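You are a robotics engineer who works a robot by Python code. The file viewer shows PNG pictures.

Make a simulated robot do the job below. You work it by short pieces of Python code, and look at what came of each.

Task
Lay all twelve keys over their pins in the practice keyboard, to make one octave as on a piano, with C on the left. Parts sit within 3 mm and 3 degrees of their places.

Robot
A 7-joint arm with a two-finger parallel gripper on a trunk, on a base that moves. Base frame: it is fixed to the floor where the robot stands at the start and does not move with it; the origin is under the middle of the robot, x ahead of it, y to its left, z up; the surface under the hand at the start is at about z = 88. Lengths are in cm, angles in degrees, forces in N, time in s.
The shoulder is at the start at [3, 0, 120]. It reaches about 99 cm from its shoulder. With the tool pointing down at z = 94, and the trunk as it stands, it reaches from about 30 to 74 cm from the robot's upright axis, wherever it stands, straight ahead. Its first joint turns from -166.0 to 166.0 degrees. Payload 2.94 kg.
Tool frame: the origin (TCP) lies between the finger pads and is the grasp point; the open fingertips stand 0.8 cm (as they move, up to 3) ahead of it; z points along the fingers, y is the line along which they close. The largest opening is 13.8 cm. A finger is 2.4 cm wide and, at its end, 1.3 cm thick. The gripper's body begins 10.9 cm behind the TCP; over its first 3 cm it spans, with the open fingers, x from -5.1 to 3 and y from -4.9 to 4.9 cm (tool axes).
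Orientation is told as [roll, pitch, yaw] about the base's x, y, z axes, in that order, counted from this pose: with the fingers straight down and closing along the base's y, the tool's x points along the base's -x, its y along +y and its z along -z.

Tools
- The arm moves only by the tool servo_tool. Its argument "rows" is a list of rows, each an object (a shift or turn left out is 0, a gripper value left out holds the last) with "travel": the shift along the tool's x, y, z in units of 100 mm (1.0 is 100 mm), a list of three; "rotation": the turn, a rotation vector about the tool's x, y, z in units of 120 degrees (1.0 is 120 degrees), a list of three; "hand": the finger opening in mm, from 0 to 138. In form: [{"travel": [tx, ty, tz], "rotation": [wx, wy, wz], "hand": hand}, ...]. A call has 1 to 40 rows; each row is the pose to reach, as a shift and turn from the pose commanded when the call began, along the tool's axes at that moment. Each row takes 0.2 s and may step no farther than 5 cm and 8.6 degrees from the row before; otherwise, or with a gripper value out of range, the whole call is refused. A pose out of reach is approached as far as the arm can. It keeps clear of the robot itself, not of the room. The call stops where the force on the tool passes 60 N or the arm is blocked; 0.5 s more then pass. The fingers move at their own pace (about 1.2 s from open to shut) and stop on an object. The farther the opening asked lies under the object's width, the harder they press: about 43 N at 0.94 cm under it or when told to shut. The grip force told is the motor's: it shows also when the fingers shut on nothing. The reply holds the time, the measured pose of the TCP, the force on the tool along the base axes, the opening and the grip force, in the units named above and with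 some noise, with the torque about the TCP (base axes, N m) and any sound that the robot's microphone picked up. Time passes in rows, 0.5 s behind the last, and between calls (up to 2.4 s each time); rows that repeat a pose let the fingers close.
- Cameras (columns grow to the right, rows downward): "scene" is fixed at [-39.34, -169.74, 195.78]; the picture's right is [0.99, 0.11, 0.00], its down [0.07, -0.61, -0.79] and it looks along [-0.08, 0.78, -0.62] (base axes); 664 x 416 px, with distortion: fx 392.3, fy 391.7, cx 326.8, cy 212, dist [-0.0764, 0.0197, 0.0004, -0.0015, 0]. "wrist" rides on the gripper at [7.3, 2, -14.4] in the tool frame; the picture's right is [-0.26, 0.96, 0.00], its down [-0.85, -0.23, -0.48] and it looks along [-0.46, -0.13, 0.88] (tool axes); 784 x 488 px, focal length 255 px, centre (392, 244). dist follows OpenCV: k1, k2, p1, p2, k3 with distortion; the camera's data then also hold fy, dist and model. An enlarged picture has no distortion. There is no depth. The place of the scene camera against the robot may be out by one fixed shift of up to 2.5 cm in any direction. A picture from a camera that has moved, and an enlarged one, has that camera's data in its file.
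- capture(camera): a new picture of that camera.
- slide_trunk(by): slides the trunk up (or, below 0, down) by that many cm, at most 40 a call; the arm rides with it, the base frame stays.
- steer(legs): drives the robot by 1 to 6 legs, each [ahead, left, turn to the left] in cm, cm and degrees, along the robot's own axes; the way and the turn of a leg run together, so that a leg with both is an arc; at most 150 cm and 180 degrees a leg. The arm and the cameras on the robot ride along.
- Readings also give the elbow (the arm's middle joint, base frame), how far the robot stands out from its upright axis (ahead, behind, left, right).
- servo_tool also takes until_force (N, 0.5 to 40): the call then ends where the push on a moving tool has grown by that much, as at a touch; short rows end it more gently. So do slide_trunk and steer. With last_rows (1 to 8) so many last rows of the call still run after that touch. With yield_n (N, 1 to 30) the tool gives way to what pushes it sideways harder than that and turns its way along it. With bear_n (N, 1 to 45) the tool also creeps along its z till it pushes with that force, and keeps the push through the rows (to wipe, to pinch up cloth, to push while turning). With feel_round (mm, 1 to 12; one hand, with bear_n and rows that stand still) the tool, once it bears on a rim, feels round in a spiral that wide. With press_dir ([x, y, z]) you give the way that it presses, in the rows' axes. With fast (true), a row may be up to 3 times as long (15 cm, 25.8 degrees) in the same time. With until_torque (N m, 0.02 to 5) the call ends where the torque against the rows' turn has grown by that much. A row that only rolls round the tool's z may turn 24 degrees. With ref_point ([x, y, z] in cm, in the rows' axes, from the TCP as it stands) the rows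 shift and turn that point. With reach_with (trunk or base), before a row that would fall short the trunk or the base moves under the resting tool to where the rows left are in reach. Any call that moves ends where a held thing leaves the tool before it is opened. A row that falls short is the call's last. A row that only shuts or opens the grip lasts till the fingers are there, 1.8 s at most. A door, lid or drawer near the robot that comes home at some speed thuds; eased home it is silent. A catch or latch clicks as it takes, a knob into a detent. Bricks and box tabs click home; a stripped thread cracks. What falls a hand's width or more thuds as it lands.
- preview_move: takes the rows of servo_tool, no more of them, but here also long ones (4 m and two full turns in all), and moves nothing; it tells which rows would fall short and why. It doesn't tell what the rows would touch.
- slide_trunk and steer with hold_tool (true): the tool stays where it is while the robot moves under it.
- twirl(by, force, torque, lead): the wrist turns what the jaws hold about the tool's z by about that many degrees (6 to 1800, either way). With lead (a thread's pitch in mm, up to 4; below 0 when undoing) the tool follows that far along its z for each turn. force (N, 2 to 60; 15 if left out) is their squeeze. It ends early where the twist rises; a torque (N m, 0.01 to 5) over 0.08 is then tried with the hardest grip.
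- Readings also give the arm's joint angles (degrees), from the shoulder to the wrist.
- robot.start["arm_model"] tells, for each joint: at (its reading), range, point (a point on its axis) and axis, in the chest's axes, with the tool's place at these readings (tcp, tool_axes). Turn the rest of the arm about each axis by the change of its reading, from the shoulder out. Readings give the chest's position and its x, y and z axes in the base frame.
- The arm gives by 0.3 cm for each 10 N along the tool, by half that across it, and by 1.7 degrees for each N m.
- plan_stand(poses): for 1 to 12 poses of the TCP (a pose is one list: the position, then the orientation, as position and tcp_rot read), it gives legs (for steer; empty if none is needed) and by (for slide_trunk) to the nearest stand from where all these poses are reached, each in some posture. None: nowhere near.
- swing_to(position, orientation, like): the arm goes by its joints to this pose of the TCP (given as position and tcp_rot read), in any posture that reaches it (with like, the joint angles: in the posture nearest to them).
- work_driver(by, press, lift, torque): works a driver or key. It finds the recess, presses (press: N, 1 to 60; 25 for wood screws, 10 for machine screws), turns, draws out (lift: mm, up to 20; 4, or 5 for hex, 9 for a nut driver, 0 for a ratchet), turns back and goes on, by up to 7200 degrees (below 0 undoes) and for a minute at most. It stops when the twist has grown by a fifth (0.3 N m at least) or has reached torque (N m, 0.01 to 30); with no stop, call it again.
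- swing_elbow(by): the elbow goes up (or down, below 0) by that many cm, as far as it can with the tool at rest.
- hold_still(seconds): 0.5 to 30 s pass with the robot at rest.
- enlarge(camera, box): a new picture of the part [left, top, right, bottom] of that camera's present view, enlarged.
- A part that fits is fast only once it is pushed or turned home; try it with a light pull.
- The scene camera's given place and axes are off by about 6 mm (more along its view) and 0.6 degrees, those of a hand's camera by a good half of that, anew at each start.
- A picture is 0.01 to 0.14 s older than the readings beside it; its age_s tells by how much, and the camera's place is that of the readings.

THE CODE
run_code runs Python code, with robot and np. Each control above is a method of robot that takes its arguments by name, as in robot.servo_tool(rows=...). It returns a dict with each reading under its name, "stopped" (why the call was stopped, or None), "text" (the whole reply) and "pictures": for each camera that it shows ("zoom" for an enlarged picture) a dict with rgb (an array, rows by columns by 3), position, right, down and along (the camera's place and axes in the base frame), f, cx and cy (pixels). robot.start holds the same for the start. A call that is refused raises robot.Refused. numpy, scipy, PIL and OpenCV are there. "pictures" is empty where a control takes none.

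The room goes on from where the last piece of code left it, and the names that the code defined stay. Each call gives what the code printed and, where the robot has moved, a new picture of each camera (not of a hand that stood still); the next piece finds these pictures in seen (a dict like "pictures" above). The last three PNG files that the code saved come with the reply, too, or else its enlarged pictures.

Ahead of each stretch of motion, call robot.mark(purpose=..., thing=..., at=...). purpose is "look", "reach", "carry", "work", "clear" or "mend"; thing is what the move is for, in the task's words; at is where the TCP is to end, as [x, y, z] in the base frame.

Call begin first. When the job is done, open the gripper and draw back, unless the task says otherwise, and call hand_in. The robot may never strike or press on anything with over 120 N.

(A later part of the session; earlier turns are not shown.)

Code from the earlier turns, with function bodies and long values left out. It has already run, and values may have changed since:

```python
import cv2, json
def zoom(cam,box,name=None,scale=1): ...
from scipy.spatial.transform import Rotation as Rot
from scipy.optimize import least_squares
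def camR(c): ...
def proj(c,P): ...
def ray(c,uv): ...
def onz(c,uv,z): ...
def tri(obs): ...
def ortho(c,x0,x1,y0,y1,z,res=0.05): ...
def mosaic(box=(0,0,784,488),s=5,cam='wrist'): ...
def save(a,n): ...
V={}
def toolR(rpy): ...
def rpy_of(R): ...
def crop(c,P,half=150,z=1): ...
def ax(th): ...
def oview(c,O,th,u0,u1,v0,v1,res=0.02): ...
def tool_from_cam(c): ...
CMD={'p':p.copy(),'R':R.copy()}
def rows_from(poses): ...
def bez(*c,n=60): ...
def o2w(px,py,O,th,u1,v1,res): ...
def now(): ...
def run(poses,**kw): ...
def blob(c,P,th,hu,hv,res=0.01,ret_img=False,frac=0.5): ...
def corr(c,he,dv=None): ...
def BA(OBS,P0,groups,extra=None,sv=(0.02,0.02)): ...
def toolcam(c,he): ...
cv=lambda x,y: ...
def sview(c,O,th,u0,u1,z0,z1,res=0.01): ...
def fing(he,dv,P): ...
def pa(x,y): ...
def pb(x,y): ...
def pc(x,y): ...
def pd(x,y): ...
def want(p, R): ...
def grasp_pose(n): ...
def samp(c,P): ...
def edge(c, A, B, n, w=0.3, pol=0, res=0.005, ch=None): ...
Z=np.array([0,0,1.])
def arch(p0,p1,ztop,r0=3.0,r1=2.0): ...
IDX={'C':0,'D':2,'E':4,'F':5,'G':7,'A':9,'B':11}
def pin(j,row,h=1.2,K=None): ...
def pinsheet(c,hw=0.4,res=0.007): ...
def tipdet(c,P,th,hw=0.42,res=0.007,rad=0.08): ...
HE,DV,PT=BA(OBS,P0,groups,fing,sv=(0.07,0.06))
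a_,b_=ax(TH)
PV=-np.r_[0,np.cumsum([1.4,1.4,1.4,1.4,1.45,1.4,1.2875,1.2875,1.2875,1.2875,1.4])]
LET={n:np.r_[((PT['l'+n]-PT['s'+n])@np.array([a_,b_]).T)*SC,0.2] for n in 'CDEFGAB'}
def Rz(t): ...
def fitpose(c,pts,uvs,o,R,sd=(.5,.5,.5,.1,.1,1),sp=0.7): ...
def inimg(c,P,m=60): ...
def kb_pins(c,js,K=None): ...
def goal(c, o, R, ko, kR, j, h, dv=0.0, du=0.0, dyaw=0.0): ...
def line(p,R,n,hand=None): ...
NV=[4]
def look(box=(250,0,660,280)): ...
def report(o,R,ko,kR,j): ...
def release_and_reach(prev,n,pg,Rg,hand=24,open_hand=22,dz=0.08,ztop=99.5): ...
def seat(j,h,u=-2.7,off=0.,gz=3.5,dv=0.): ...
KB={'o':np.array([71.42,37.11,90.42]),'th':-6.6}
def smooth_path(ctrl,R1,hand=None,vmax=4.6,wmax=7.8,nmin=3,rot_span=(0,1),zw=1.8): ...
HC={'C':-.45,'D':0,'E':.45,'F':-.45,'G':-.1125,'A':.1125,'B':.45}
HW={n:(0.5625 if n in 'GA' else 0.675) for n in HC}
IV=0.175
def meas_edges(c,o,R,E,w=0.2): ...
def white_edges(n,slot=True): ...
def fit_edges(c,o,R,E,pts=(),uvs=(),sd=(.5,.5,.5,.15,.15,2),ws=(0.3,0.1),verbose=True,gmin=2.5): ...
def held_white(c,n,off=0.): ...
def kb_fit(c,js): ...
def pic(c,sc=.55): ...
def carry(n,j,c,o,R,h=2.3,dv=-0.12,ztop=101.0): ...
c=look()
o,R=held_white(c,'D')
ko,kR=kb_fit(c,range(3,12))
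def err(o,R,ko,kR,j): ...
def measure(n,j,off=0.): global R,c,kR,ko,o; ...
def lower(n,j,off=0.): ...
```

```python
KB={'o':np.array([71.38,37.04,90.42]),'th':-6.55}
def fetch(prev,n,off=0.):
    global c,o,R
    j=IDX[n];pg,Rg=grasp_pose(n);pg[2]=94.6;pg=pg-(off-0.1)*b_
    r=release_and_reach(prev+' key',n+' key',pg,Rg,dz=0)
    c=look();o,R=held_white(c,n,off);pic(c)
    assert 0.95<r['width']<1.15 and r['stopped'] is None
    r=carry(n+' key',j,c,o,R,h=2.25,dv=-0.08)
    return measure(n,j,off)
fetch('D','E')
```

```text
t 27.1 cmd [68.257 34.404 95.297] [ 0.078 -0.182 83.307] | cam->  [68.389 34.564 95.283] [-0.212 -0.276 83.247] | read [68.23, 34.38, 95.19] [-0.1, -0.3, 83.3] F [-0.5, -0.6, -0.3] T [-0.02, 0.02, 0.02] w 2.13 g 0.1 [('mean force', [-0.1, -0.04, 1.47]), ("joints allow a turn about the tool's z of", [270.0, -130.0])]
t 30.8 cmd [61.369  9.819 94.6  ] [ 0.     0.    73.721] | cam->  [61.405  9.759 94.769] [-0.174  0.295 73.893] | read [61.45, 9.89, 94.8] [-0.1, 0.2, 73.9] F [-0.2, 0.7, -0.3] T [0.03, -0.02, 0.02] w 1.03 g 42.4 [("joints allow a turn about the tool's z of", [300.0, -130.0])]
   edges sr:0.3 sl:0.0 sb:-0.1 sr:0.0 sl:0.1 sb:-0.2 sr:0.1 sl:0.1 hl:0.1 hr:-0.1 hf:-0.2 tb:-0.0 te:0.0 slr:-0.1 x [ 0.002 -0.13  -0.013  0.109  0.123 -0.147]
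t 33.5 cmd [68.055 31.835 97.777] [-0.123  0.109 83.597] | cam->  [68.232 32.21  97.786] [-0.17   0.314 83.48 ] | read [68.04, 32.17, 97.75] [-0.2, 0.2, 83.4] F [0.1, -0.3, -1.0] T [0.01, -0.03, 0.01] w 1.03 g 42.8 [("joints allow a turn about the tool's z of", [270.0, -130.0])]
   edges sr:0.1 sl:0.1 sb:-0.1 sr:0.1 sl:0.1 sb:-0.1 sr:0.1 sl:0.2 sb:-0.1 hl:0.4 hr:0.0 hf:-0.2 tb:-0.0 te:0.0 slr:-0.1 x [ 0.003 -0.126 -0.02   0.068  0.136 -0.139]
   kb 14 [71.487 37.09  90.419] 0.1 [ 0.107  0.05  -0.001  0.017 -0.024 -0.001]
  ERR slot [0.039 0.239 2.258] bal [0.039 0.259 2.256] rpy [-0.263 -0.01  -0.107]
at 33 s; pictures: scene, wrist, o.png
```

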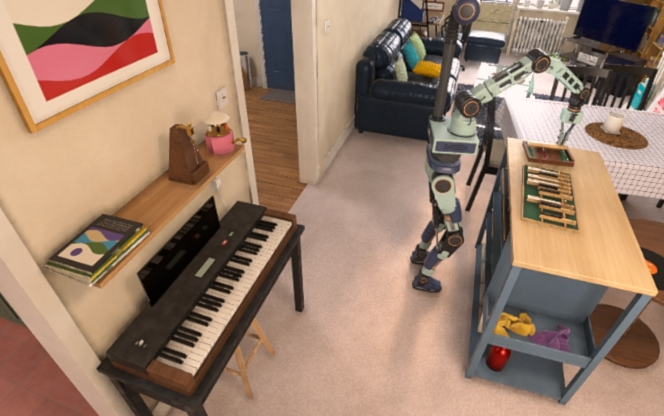

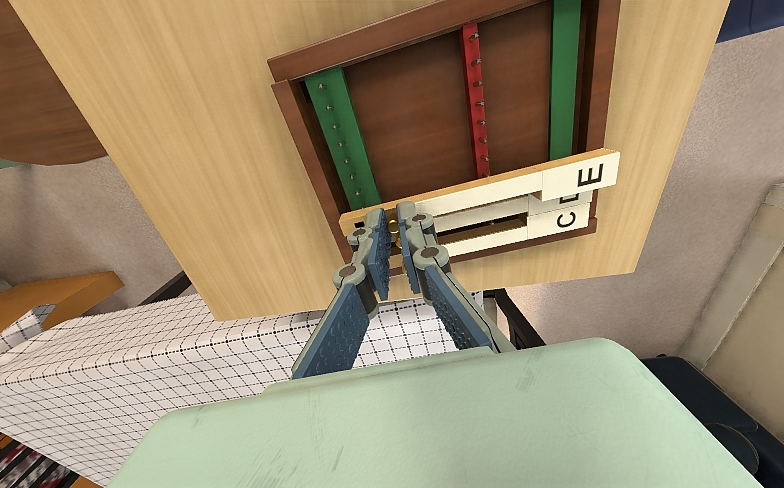

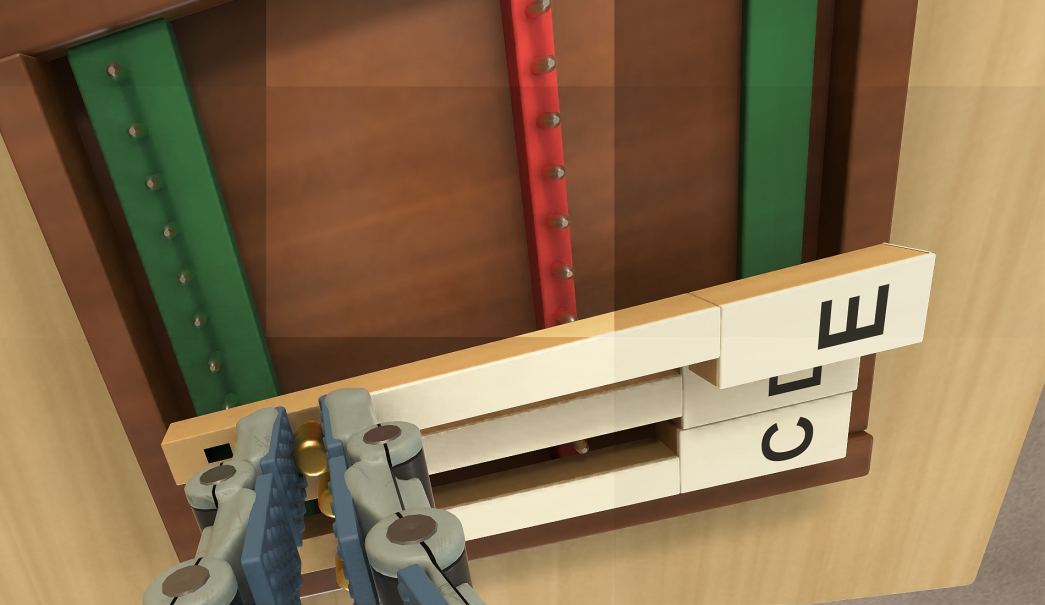

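```python
def lower(n,j,off=0.):
    p,Rr=goal(c,o,R,ko,kR,j,1.5,dv=-0.03,dyaw=0.06)
    r=run([(p+0.6*Z,Rr,None),(p+0.3*Z,Rr,None),(p,Rr,None)],until_force=4)
    es,eb=measure(n,j,off)
    if r['stopped'] or max(abs(es[1]),abs(eb[1]))>0.25 or abs(es[0])>0.25: print('check');return False
    return seatit(n,j,off)
def seatit(n,j,off=0.):
    p1,Rr=goal(c,o,R,ko,kR,j,1.3,dv=-0.0)
    r=run([(p1,Rr,None),(p1-0.35*Z,Rr,None),(p1-0.82*Z,Rr,None),(p1-1.3*Z,Rr,None)],until_force=5)
    es,eb=measure(n,j,off)
    zz=zoom('scene',[515,125,585,169]);save(zz['rgb'],'s.png')
    return es[2]<0.2 and eb[2]<0.25
measure('E',4)
print(lower('E',4))
```

```text
edges sr:0.1 sl:0.1 sb:-0.1 sr:0.1 sl:0.1 sb:-0.1 sr:0.1 sl:0.2 sb:-0.1 hl:0.3 hr:-0.0 hf:-0.2 tb:-0.0 te:0.0 slr:-0.1 x [ 0.002 -0.127 -0.018  0.068  0.129 -0.141]
   kb 14 [71.487 37.09  90.418] 0.1 [ 0.107  0.05  -0.002  0.017 -0.023 -0.002]
  ERR slot [0.038 0.238 2.26 ] bal [0.038 0.258 2.256] rpy [-0.262 -0.018 -0.108]
t 34.6 cmd [67.985 31.549 97.018] [-0.106 -0.153 83.765] | cam->  [68.089 31.547 97.017] [-0.331  0.116 83.72 ] | read [67.97, 31.65, 96.96] [-0.2, 0.0, 83.8] F [-0.3, 0.9, -1.3] T [0.03, -0.02, -0.01] w 1.03 g 42.8 [("joints allow a turn about the tool's z of", [270.0, -130.0])]
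   edges sr:0.1 sl:-0.0 sb:-0.1 sr:0.1 sl:0.0 sb:-0.1 sr:0.1 sl:0.1 sb:-0.1 hl:0.3 hr:0.0 hf:-0.2 tb:-0.0 te:0.0 slr:-0.1 x [ 0.002 -0.127 -0.014  0.064  0.108 -0.143]
   kb 14 [71.419 36.971 90.372] 0.11 [ 0.039 -0.069 -0.048  0.004 -0.038 -0.049]
  ERR slot [ 0.04  -0.289  1.547] bal [ 0.04  -0.322  1.512] rpy [-0.055 -0.184  0.176]
check
False
at 35 s; pictures: scene, wrist, o.png
```

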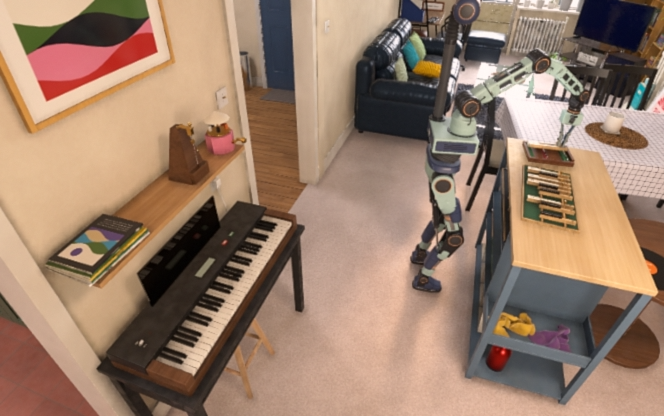

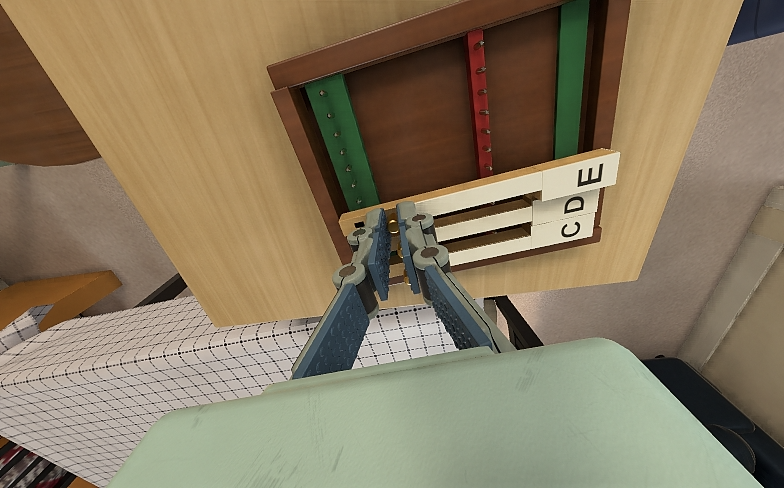

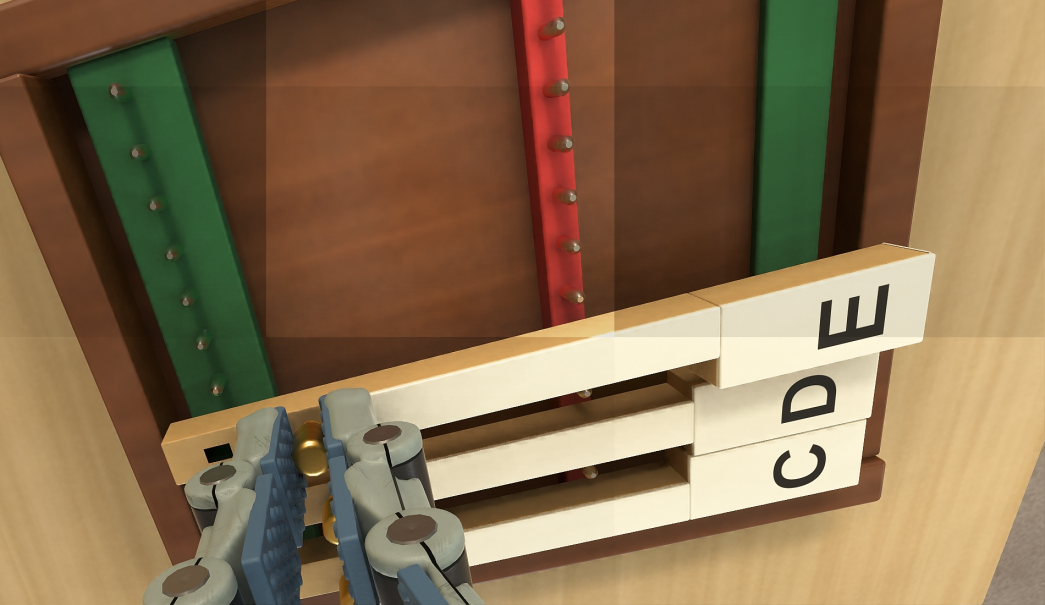

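```python
KB={'o':np.array([71.40,37.07,90.42]),'th':-6.57}
KC={'o':np.array([71.29,37.00,90.35]),'th':-6.57}   # keyboard in commanded coordinates
def ff(j,h,dv=0.,du=0.,dyaw=0.):
    kR_=Rz(KC['th']);og=KC['o']+kR_@np.array([du,PV[j]+dv,1.6+h]);dR=kR_@Rz(dyaw)@R.T
    return og+dR@(c['tp']-o),dR@c['tR']
def kc_now():
    q=CMD['p']+ko-c['tp'];y=rpy_of(CMD['R'])[2]-rpy_of(c['tR'])[2]+np.degrees(np.arctan2(kR[1,0],kR[0,0]))
    print('   KC dev',q-KC['o'],round(y-KC['th'],3))
def measure(n,j,off=0.):
    global c,o,R,ko,kR
    c=look();o,R=held_white(c,n,off);ko,kR=kb_fit(c,range(j+1,12));report(o,R,ko,kR,j);kc_now();pic(c)
    return err(o,R,ko,kR,j)
def seatit(n,j,off=0.,gain=0.4):
    pa_,Ra=ff(j,1.3);pb_,Rb=goal(c,o,R,ko,kR,j,1.3)
    p1=pa_+gain*(pb_-pa_);Rr=Rz(gain*(rpy_of(Rb)[2]-rpy_of(Ra)[2]))@Ra
    r=run([(p1,Rr,None),(p1-0.35*Z,Rr,None),(p1-0.84*Z,Rr,None),(p1-1.33*Z,Rr,None)],until_force=5)
    es,eb=measure(n,j,off)
    zz=zoom('scene',[515,125,585,169]);save(zz['rgb'],'s.png')
    return es[2]<0.2 and eb[2]<0.25
def lower(n,j,off=0.):
    p,Rr=ff(j,1.5,dv=-0.04,dyaw=0.08)
    r=run([(p+0.55*Z,Rr,None),(p+0.3*Z,Rr,None),(p,Rr,None)],until_force=4)
    es,eb=measure(n,j,off)
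    if r['stopped'] or max(abs(es[1]),abs(eb[1]))>0.2 or abs(es[0])>0.25: print('check');return False
    return seatit(n,j,off)
kc_now();print(ff(4,1.3)[0],goal(c,o,R,ko,kR,4,1.3)[0])
p1,Rr=ff(4,1.3)
r=run([(p1+0.16*Z,Rr,None),(p1+0.03*Z,Rr,None),(p1-0.3*Z,Rr,None),(p1-0.8*Z,Rr,None),(p1-1.3*Z,Rr,None)],until_force=5)
measure('E',4)
zz=zoom('scene',[515,125,585,169]);save(zz['rgb'],'s.png')
```

```text
KC dev [ 0.025 -0.028  0.023] 0.016
[67.973 31.87  96.759] [67.991 31.844 96.78 ]
t 35.9 cmd [67.973 31.87  95.459] [-0.108  0.064 83.573] | cam->  [68.056 31.941 95.565] [-0.247  0.189 83.72 ] | read [67.89, 32.0, 95.52] [-0.2, 0.1, 83.8] F [0.1, -1.8, 0.0] T [-0.06, 0.01, -0.03] w 1.03 g 42.5 [("joints allow a turn about the tool's z of", [270.0, -130.0])]
   edges sr:0.2 sl:0.0 sb:-0.1 sr:0.2 sl:0.0 sb:-0.1 sr:0.0 sl:0.1 sb:-0.1 hl:0.3 hr:-0.1 hf:-0.1 tb:-0.1 te:0.0 slr:-0.1 x [ 0.    -0.132 -0.004  0.098  0.045 -0.164]
   kb 13 [71.421 37.017 90.316] 1.89 [ 0.021 -0.053 -0.104  0.001  0.008 -0.001]
  ERR slot [-0.046  0.043  0.157] bal [-0.046  0.019  0.118] rpy [-0.091 -0.211  0.127]
   KC dev [ 0.048 -0.054 -0.139] -0.147
at 36 s; pictures: scene, wrist, o.png, s.png
```

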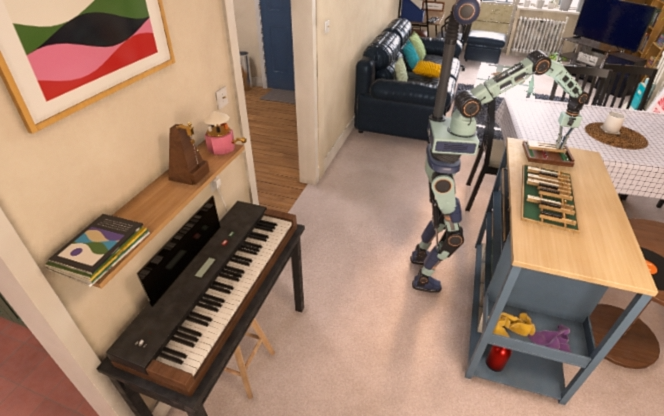

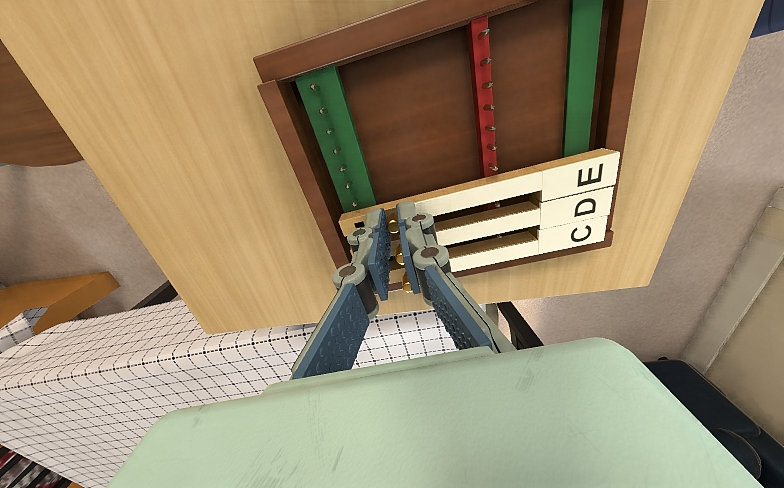

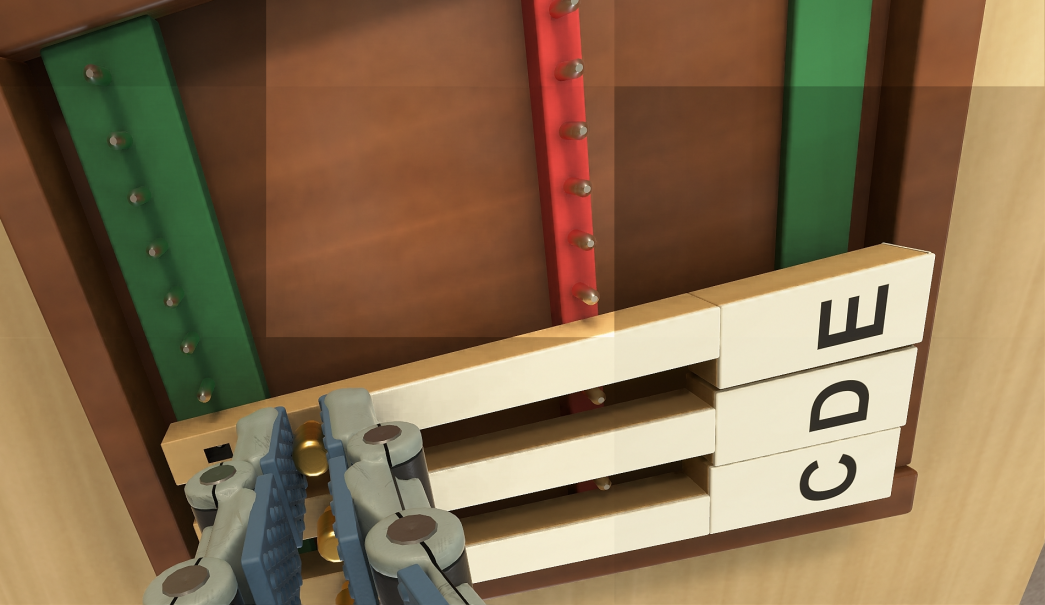

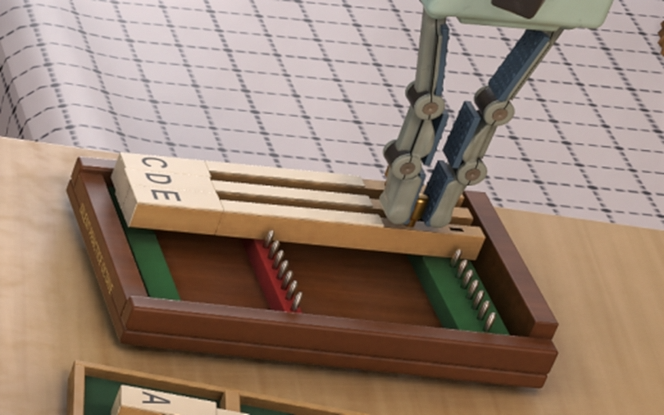

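```python
KC['o']+=np.array([0.015,-0.02,-0.04])
def carry(n,j,h=2.25,dv=-0.05,ztop=101.0):
    p,Rr=ff(j,h,dv=dv,dyaw=0.08 if dv else 0)
    robot.mark(purpose='carry',thing=n,at=(p-h*Z).tolist())
    return run(smooth_path(arch(CMD['p'],p+0.7*Z,ztop),Rr)+[(p+0.3*Z,Rr,None),(p,Rr,None)])
def fetch(prev,n,off=0.,dz=0.):
    global c,o,R
    j=IDX[n];pg,Rg=grasp_pose(n);pg[2]=94.6;pg=pg-(off-0.1)*b_
    r=release_and_reach(prev+' key',n+' key',pg,Rg,dz=dz)
    c=look();o,R=held_white(c,n,off);pic(c)
    assert 0.95<r['width']<1.15 and r['stopped'] is None
    r=carry(n+' key',j)
    return measure(n,j,off)
fetch('E','F',0.55,dz=0.12)
```

```text
t 36.6 cmd [67.973 31.87  95.339] [-0.108  0.064 83.573] | cam->  [68.129 31.977 95.444] [-0.183  0.098 83.749] | read [68.05, 32.03, 95.32] [-0.2, 0.1, 83.8] F [0.5, 0.0, -0.2] T [0.0, -0.03, -0.04] w 2.18 g 0.0 [("joints allow a turn about the tool's z of", [270.0, -130.0])]
t 40.8 cmd [56.836 -5.715 94.6  ] [ 0.     0.    73.721] | cam->  [56.868 -5.656 94.699] [-0.118  0.037 73.734] | read [56.78, -5.73, 94.51] [0.0, -0.1, 73.8] F [-0.4, -0.1, -0.7] T [-0.01, -0.05, -0.01] w 1.06 g 42.7 [("joints allow a turn about the tool's z of", [320.0, -110.0])]
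   edges sr:-3.1 sl:0.1 sb:-0.0 sr:-3.0 sl:0.1 sb:-0.0 sr:0.3 sl:0.2 sb:0.0 hl:0.2 hr:-0.1 hf:-0.0 tb:0.1 te:0.0 x [ 0.002 -0.105  0.064 -0.089 -0.016  0.061]
t 44.3 cmd [67.758 29.787 97.596] [ 0.016 -0.089 83.449] | cam->  [67.864 29.837 97.654] [-0.025 -0.101 83.276] | read [67.82, 29.94, 97.56] [0.0, -0.2, 83.3] F [0.2, 0.4, -0.5] T [-0.02, -0.02, 0.01] w 1.06 g 42.7 [("joints allow a turn about the tool's z of", [280.0, -130.0])]
   edges sr:-0.1 sl:0.1 sb:-0.0 sr:-0.1 sl:0.2 sb:-0.0 sr:-0.1 sl:0.2 sb:-0.0 hl:0.3 hr:-0.1 hf:-0.0 tb:-0.0 te:0.1 x [ 0.003 -0.106  0.062 -0.046 -0.008  0.061]
   kb 12 [71.301 36.934 90.382] 0.06 [-0.099 -0.136 -0.038  0.004 -0.01  -0.015]
  ERR slot [0.105 0.049 2.236] bal [0.105 0.064 2.232] rpy [ 0.051 -0.024 -0.077]
   KC dev [-0.109 -0.096  0.015] 0.157
at 44 s; pictures: scene, wrist, o.png
```

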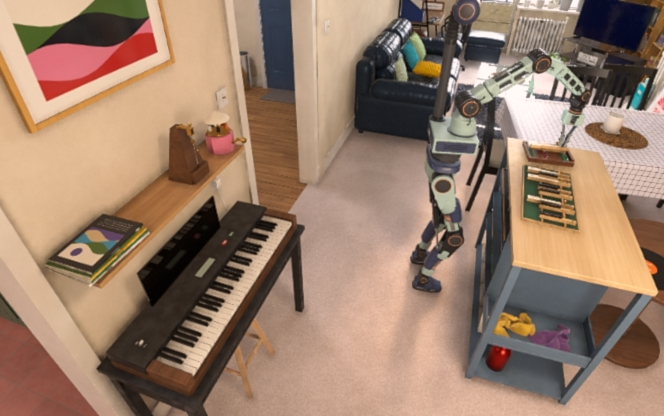

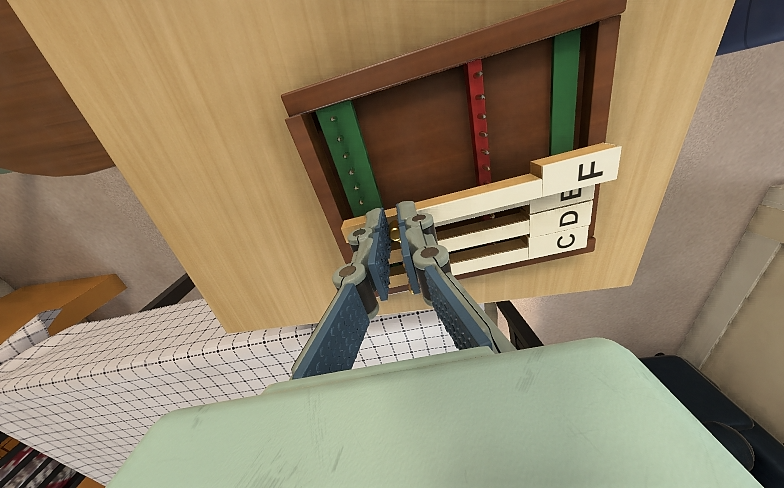

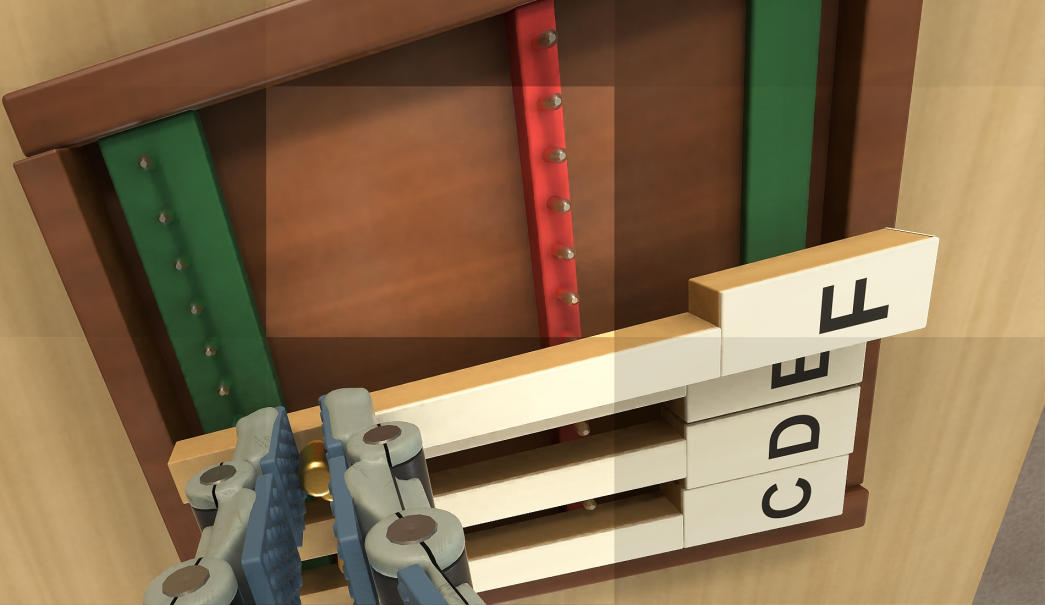

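```python
def blend(j,h,gain,**k):
    pa_,Ra=ff(j,h,**k);pb_,Rb=goal(c,o,R,ko,kR,j,h,**k)
    return pa_+gain*(pb_-pa_),Rz(gain*(rpy_of(Rb)[2]-rpy_of(Ra)[2]))@Ra
def lower(n,j,off=0.,dv=-0.04):
    p,Rr=blend(j,1.5,0.3,dv=dv,dyaw=0.06)
    r=run([(p+0.55*Z,Rr,None),(p+0.3*Z,Rr,None),(p,Rr,None)],until_force=4)
    es,eb=measure(n,j,off)
    if r['stopped'] or max(abs(es[1]),abs(eb[1]))>0.2 or abs(es[0])>0.25: print('check');return False
    return seatit(n,j,off)
print(lower('F',5,0.45))
```

```text
t 45.3 cmd [67.724 29.773 96.852] [ 0.008 -0.046 83.476] | cam->  [67.906 29.882 96.822] [-0.026 -0.163 83.27 ] | read [67.77, 29.85, 96.94] [-0.1, -0.2, 83.3] F [0.0, 0.0, -0.3] T [-0.02, -0.03, 0.01] w 1.06 g 42.9 [("joints allow a turn about the tool's z of", [280.0, -130.0])]
   edges sr:-0.1 sl:0.1 sb:-0.0 sr:-0.1 sl:0.2 sb:-0.0 sr:-0.0 sl:0.2 sb:-0.0 hl:0.3 hr:-0.1 hf:-0.1 tb:-0.0 te:0.1 x [ 0.007 -0.002  0.051 -0.046  0.033  0.078]
   kb 12 [71.522 37.034 90.304] 0.08 [ 0.122 -0.036 -0.116  0.017 -0.005 -0.022]
  ERR slot [-0.061 -0.017  1.473] bal [-0.061 -0.006  1.475] rpy [ 0.1    0.011 -0.06 ]
   KC dev [ 0.035 -0.055  0.025] 0.184
t 46.4 cmd [67.768 29.82  95.336] [-0.033 -0.046 83.426] | cam->  [67.945 29.943 95.485] [-0.023 -0.109 83.34 ] | read [67.9, 29.96, 95.46] [0.0, -0.2, 83.3] F [0.3, -0.2, 2.3] T [-0.01, 0.05, 0.02] w 1.06 g 43.0 [("joints allow a turn about the tool's z of", [280.0, -130.0])]
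   edges sr:-0.0 sl:0.1 sb:-0.1 sr:-0.0 sl:0.2 sb:-0.0 sr:-0.2 sl:0.3 sb:-0.0 hl:0.4 hr:-0.2 hf:-0.1 tb:-0.1 te:0.1 x [ 0.004 -0.004  0.06  -0.025  0.028  0.122]
   kb 10 [71.403 37.056 90.359] 0.13 [ 0.003 -0.014 -0.061  0.007 -0.021 -0.015]
  ERR slot [0.087 0.036 0.088] bal [0.087 0.027 0.093] rpy [0.077 0.026 0.047]
   KC dev [-0.079 -0.047 -0.1  ] 0.071
True
at 46 s; pictures: scene, wrist, o.png, s.png
```

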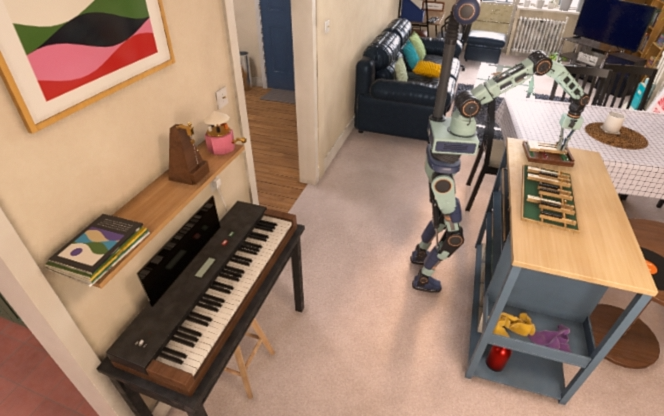

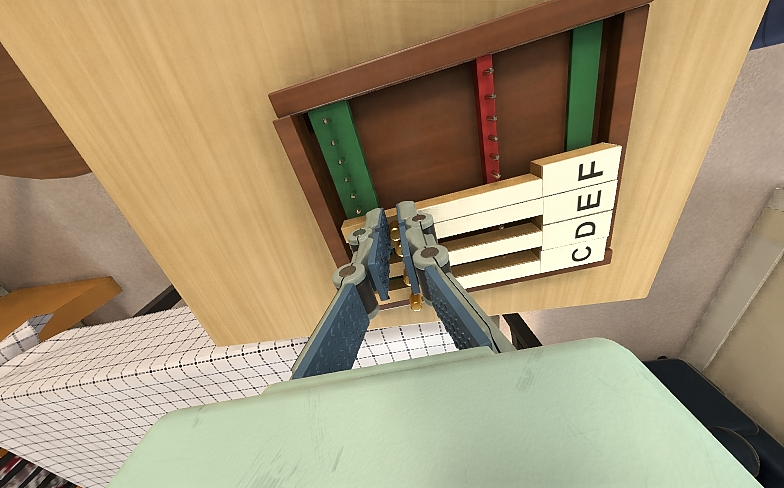

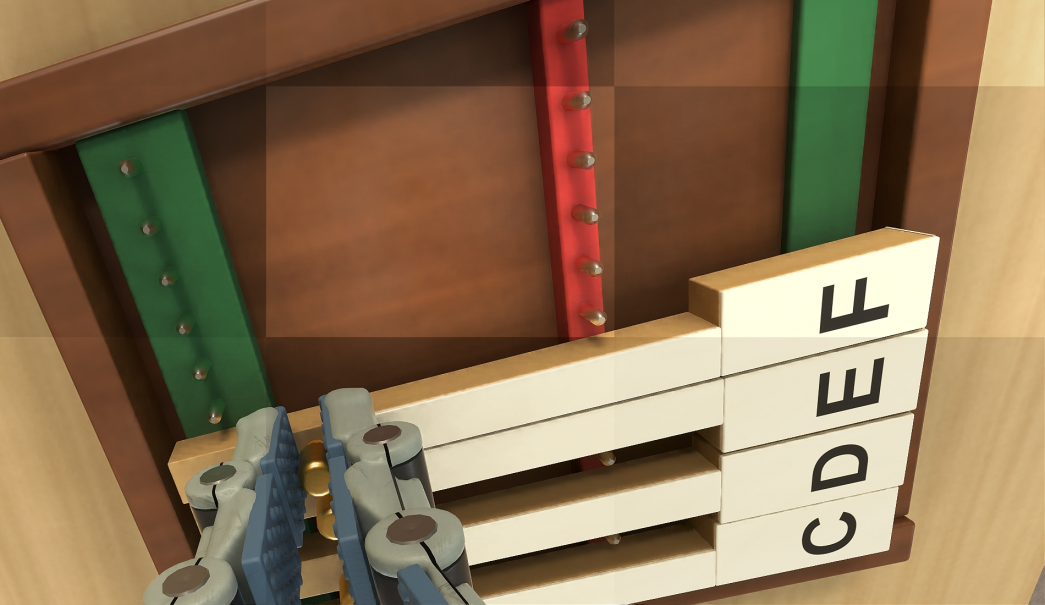

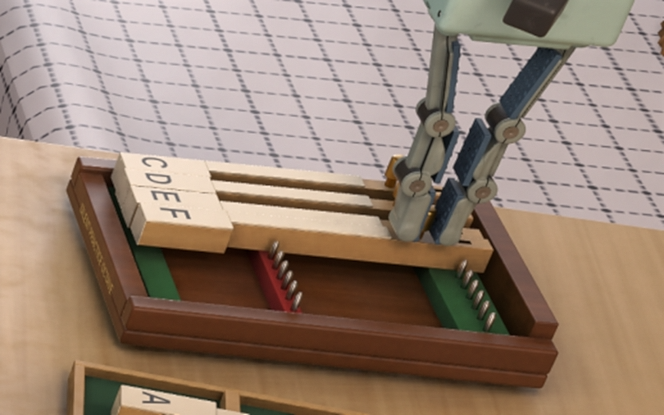

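```python
KC['o']+=np.array([-0.015,-0.03,-0.01]);KC['th']+=0.04
es,eb=fetch('F','G')
if abs(es[1])<0.35 and abs(eb[1])<0.35: print(lower('G',7))
```

```text
t 47.2 cmd [67.768 29.82  95.336] [-0.033 -0.046 83.426] | cam->  [67.925 29.888 95.347] [ 0.014 -0.215 83.298] | read [67.84, 29.82, 95.3] [0.0, -0.2, 83.3] F [-0.7, 0.1, 0.3] T [-0.02, -0.02, 0.04] w 2.16 g 0.0 [('mean force', [0.21, -0.13, 0.62]), ("joints allow a turn about the tool's z of", [280.0, -130.0])]
t 51.8 cmd [ 52.605 -20.191  94.6  ] [ 0.     0.    73.721] | cam->  [ 52.723 -20.133  94.622] [ 0.017  0.376 73.817] | read [52.72, -20.21, 94.55] [0.2, 0.4, 74.0] F [1.0, -0.5, -0.7] T [0.02, 0.0, 0.02] w 1.06 g 42.5 [("joints allow a turn about the tool's z of", [320.0, -90.0])]
   edges sr:-2.6 sl:0.2 sr:-2.7 sl:0.1 sb:-0.3 sr:0.2 sl:0.1 hl:0.0 hr:-0.1 hf:0.1 tb:0.0 te:0.1 slr:0.2 x [ 0.    -0.182  0.127  0.067 -0.039 -0.21 ]
t 56.0 cmd [67.515 27.704 97.525] [ 0.039  0.066 83.76 ] | cam->  [67.511 27.736 97.626] [-0.08  -0.106 83.653] | read [67.58, 27.71, 97.6] [-0.2, -0.1, 83.6] F [0.2, 0.0, 0.6] T [0.02, -0.02, -0.02] w 1.06 g 43.1 [("joints allow a turn about the tool's z of", [280.0, -130.0])]
   edges sr:0.1 sl:0.1 sb:-0.1 sr:0.1 sl:0.0 sb:-0.1 sr:0.0 sl:-0.0 sb:-0.2 hl:0.1 hr:-0.1 hf:0.0 tb:0.0 te:0.0 slr:-0.0 x [ 0.003 -0.182  0.125  0.173 -0.041 -0.21 ]
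   kb 8 [71.362 37.139 90.39 ] 0.08 [-0.038  0.069 -0.03   0.005 -0.001 -0.014]
  ERR slot [-0.04  -0.209  2.266] bal [-0.04  -0.214  2.244] rpy [ 0.274 -0.119  0.027]
   KC dev [ 0.077  0.157 -0.012] 0.053
t 56.9 cmd [67.535 27.769 96.772] [ 0.041  0.173 83.756] | cam->  [67.76  27.861 96.919] [ 0.012  0.243 83.638] | read [67.71, 27.75, 96.94] [0.0, 0.1, 83.6] F [-0.4, -0.2, -1.0] T [-0.02, -0.04, 0.02] w 1.06 g 42.4 [("joints allow a turn about the tool's z of", [280.0, -130.0])]
   edges sr:0.1 sl:-0.0 sb:-0.1 sr:0.1 sl:-0.0 sb:-0.1 sr:0.0 sl:-0.1 sb:-0.2 hl:0.1 hr:-0.1 hf:0.0 tb:0.1 te:0.0 slr:0.0 x [ 0.003 -0.181  0.126  0.171 -0.048 -0.207]
   kb 8 [71.567 37.111 90.378] 0.1 [ 0.167  0.041 -0.042  0.01  -0.006 -0.021]
  ERR slot [-0.017 -0.073  1.569] bal [-0.017 -0.077  1.563] rpy [-0.083 -0.031  0.022]
   KC dev [ 0.053  0.069 -0.069] 0.057
t 58.1 cmd [67.537 27.792 95.217] [ 0.049  0.171 83.7  ] | cam->  [67.642 27.986 95.547] [-0.044  0.273 83.728] | read [67.62, 27.87, 95.34] [0.1, 0.3, 83.7] F [-0.4, 0.2, 2.8] T [-0.02, 0.0, 0.02] w 1.06 g 42.9 [("joints allow a turn about the tool's z of", [280.0, -130.0])]
   edges sr:0.2 sl:-0.0 sb:-0.1 sr:0.2 sl:-0.0 sb:-0.1 sr:0.0 sl:-0.1 sb:-0.2 hl:0.1 hr:-0.2 hf:-0.0 tb:-0.0 te:0.0 slr:0.0 x [ 0.001 -0.185  0.133  0.185  0.001 -0.207]
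   kb 6 [71.382 37.129 90.557] 0.12 [-0.018  0.059  0.137 -0.004 -0.003  0.039]
  ERR slot [0.029 0.04  0.026] bal [0.029 0.03  0.018] rpy [-0.085 -0.041  0.052]
   KC dev [-0.014 -0.016 -0.073] -0.029
True
at 58 s; pictures: scene, wrist, o.png, s.png
```

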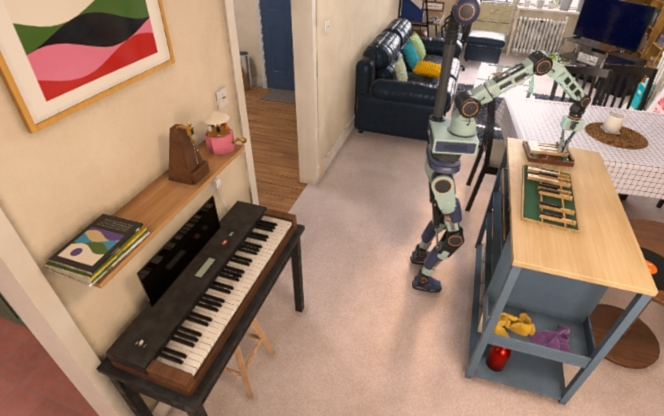

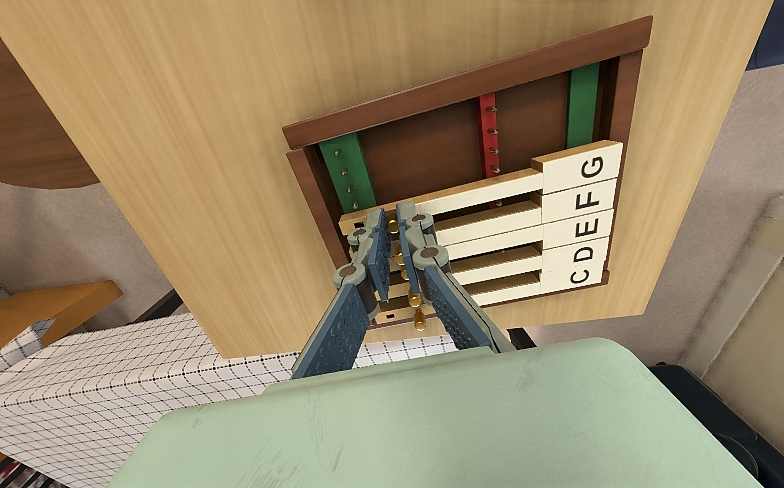

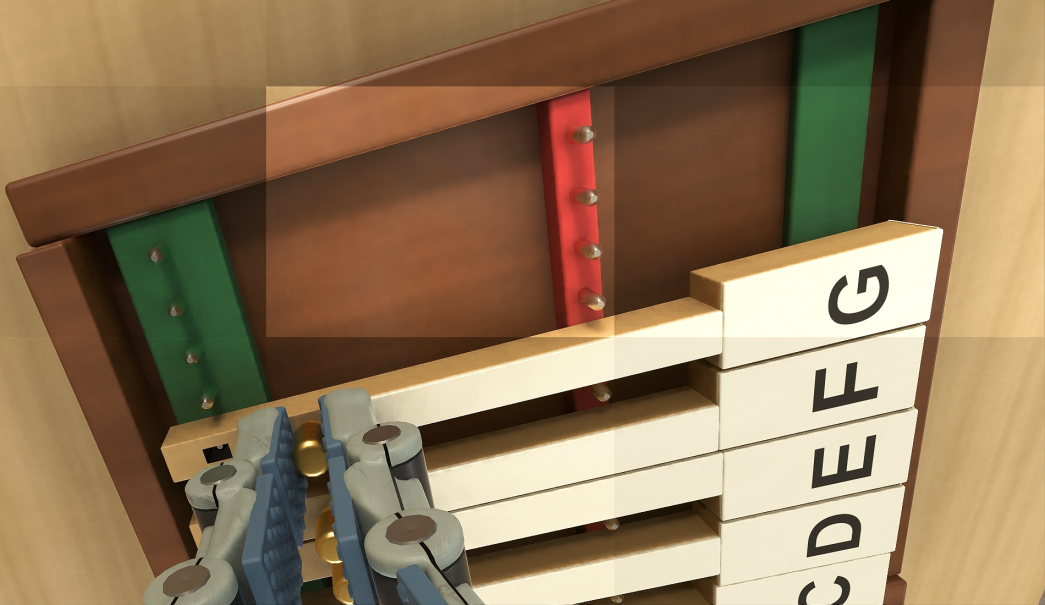

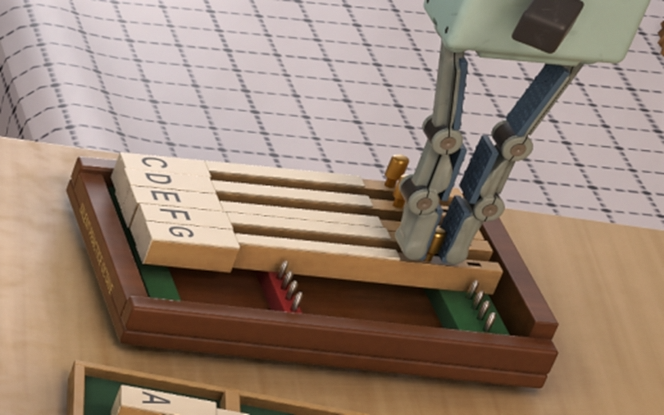

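```python
KC['o']+=np.array([0.01,0.02,-0.01])
print(NV)
es,eb=fetch('G','A')
if abs(es[1])<0.35 and abs(eb[1])<0.35: print(lower('A',9))
print(NV)
th=np.degrees(np.arctan2(kR[1,0],kR[0,0]))
save(oview(c,ko+0.4*Z,th,-22,5,-20,5,0.025),'t.png')
```

```text
[23]
t 58.9 cmd [67.537 27.792 95.217] [ 0.049  0.171 83.7  ] | cam->  [67.727 27.853 95.227] [ 0.005  0.334 83.735] | read [67.58, 27.84, 95.22] [0.1, 0.2, 83.7] F [2.0, -0.4, 2.2] T [0.03, 0.01, -0.02] w 2.22 g 0.1 [('mean force', [0.19, -0.1, 2.53]), ("joints allow a turn about the tool's z of", [280.0, -130.0])]
t 62.3 cmd [60.276  6.068 94.6  ] [ 0.     0.    73.721] | cam->  [60.429  6.01  94.761] [-0.16  -0.04  73.596] | read [60.28, 6.04, 94.76] [-0.2, -0.1, 73.7] F [-0.4, 0.2, 0.1] T [0.02, -0.01, -0.04] w 1.04 g 43.2 [("joints allow a turn about the tool's z of", [300.0, -130.0])]
   edges sr:-2.8 sl:0.2 sb:0.0 sr:-2.9 sl:0.2 sb:0.0 sr:-2.8 sl:0.2 sb:0.0 hl:0.3 hr:0.1 hf:-0.2 tb:0.1 te:0.0 slr:0.0 x [-0.003 -0.151 -0.001 -0.194  0.1    0.233]
t 65.2 cmd [67.226 25.14  97.636] [-0.1   -0.194 83.317] | cam->  [67.388 25.059 97.698] [-0.137 -0.332 83.438] | read [67.15, 25.24, 97.55] [-0.1, -0.4, 83.3] F [0.3, 0.0, -0.3] T [-0.03, -0.05, 0.01] w 1.04 g 42.9 [("joints allow a turn about the tool's z of", [280.0, -130.0])]
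   edges sr:0.1 sl:0.0 sb:0.0 sr:0.0 sl:0.0 sb:0.0 sr:0.0 sl:0.1 sb:0.0 hl:0.2 hr:-0.1 hf:-0.2 tb:0.1 te:-0.0 slr:-0.2 x [-0.001 -0.152 -0.003 -0.092  0.083  0.239]
   kb 4 [71.472 37.033 90.388] 0.07 [ 0.072 -0.037 -0.032  0.001 -0.005  0.065]
  ERR slot [ 0.006 -0.182  2.213] bal [ 0.006 -0.216  2.203] rpy [ 0.238 -0.051  0.182]
   KC dev [0.01  0.144 0.037] -0.096
t 66.2 cmd [67.231 25.202 96.9  ] [-0.083 -0.093 83.262] | cam->  [67.336 25.157 97.058] [-0.142 -0.256 83.367] | read [67.19, 25.13, 96.97] [-0.1, -0.4, 83.3] F [-0.5, 0.3, -0.8] T [-0.02, -0.03, 0.01] w 1.04 g 42.6 [("joints allow a turn about the tool's z of", [280.0, -130.0])]
   edges sr:0.1 sl:-0.0 sb:0.0 sr:0.0 sl:-0.0 sb:0.0 sr:0.1 sl:-0.0 sb:0.0 hl:0.3 hr:-0.1 hf:-0.2 tb:0.1 te:-0.0 slr:-0.2 x [ 0.001 -0.15  -0.007 -0.105  0.097  0.248]
   kb 4 [71.386 36.989 90.442] 0.03 [-0.014 -0.081  0.022 -0.002  0.002 -0.002]
  ERR slot [ 0.04  -0.043  1.515] bal [ 0.04  -0.077  1.506] rpy [ 0.152 -0.048  0.186]
   KC dev [-0.019  0.063 -0.006] -0.147
t 67.3 cmd [67.218 25.226 95.36 ] [-0.097 -0.106 83.164] | cam->  [67.469 25.207 95.477] [-0.25   0.254 83.354] | read [67.28, 25.12, 95.54] [-0.1, 0.1, 83.3] F [0.2, 0.2, 0.8] T [0.04, 0.0, 0.0] w 1.04 g 42.3 [("joints allow a turn about the tool's z of", [280.0, -130.0])]
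   edges sr:0.2 sl:-0.0 sb:0.0 sr:0.1 sl:-0.0 sb:0.0 sr:0.1 sl:-0.0 sb:0.0 hl:0.3 hr:-0.1 hf:-0.2 tb:-0.0 te:-0.0 slr:-0.2 x [ 0.002 -0.153 -0.005 -0.071  0.09   0.204]
   kb 4 [71.544 36.951 90.236] 3.85 [ 0.144 -0.119 -0.184 -0.014 -0.001 -0.05 ]
  ERR slot [0.023 0.007 0.145] bal [ 0.023 -0.026  0.116] rpy [-0.312 -0.158  0.179]
   KC dev [-0.007  0.    -0.17 ] -0.28
True
[27]
at 67 s; pictures: scene, wrist, o.png, s.png, t.png
```

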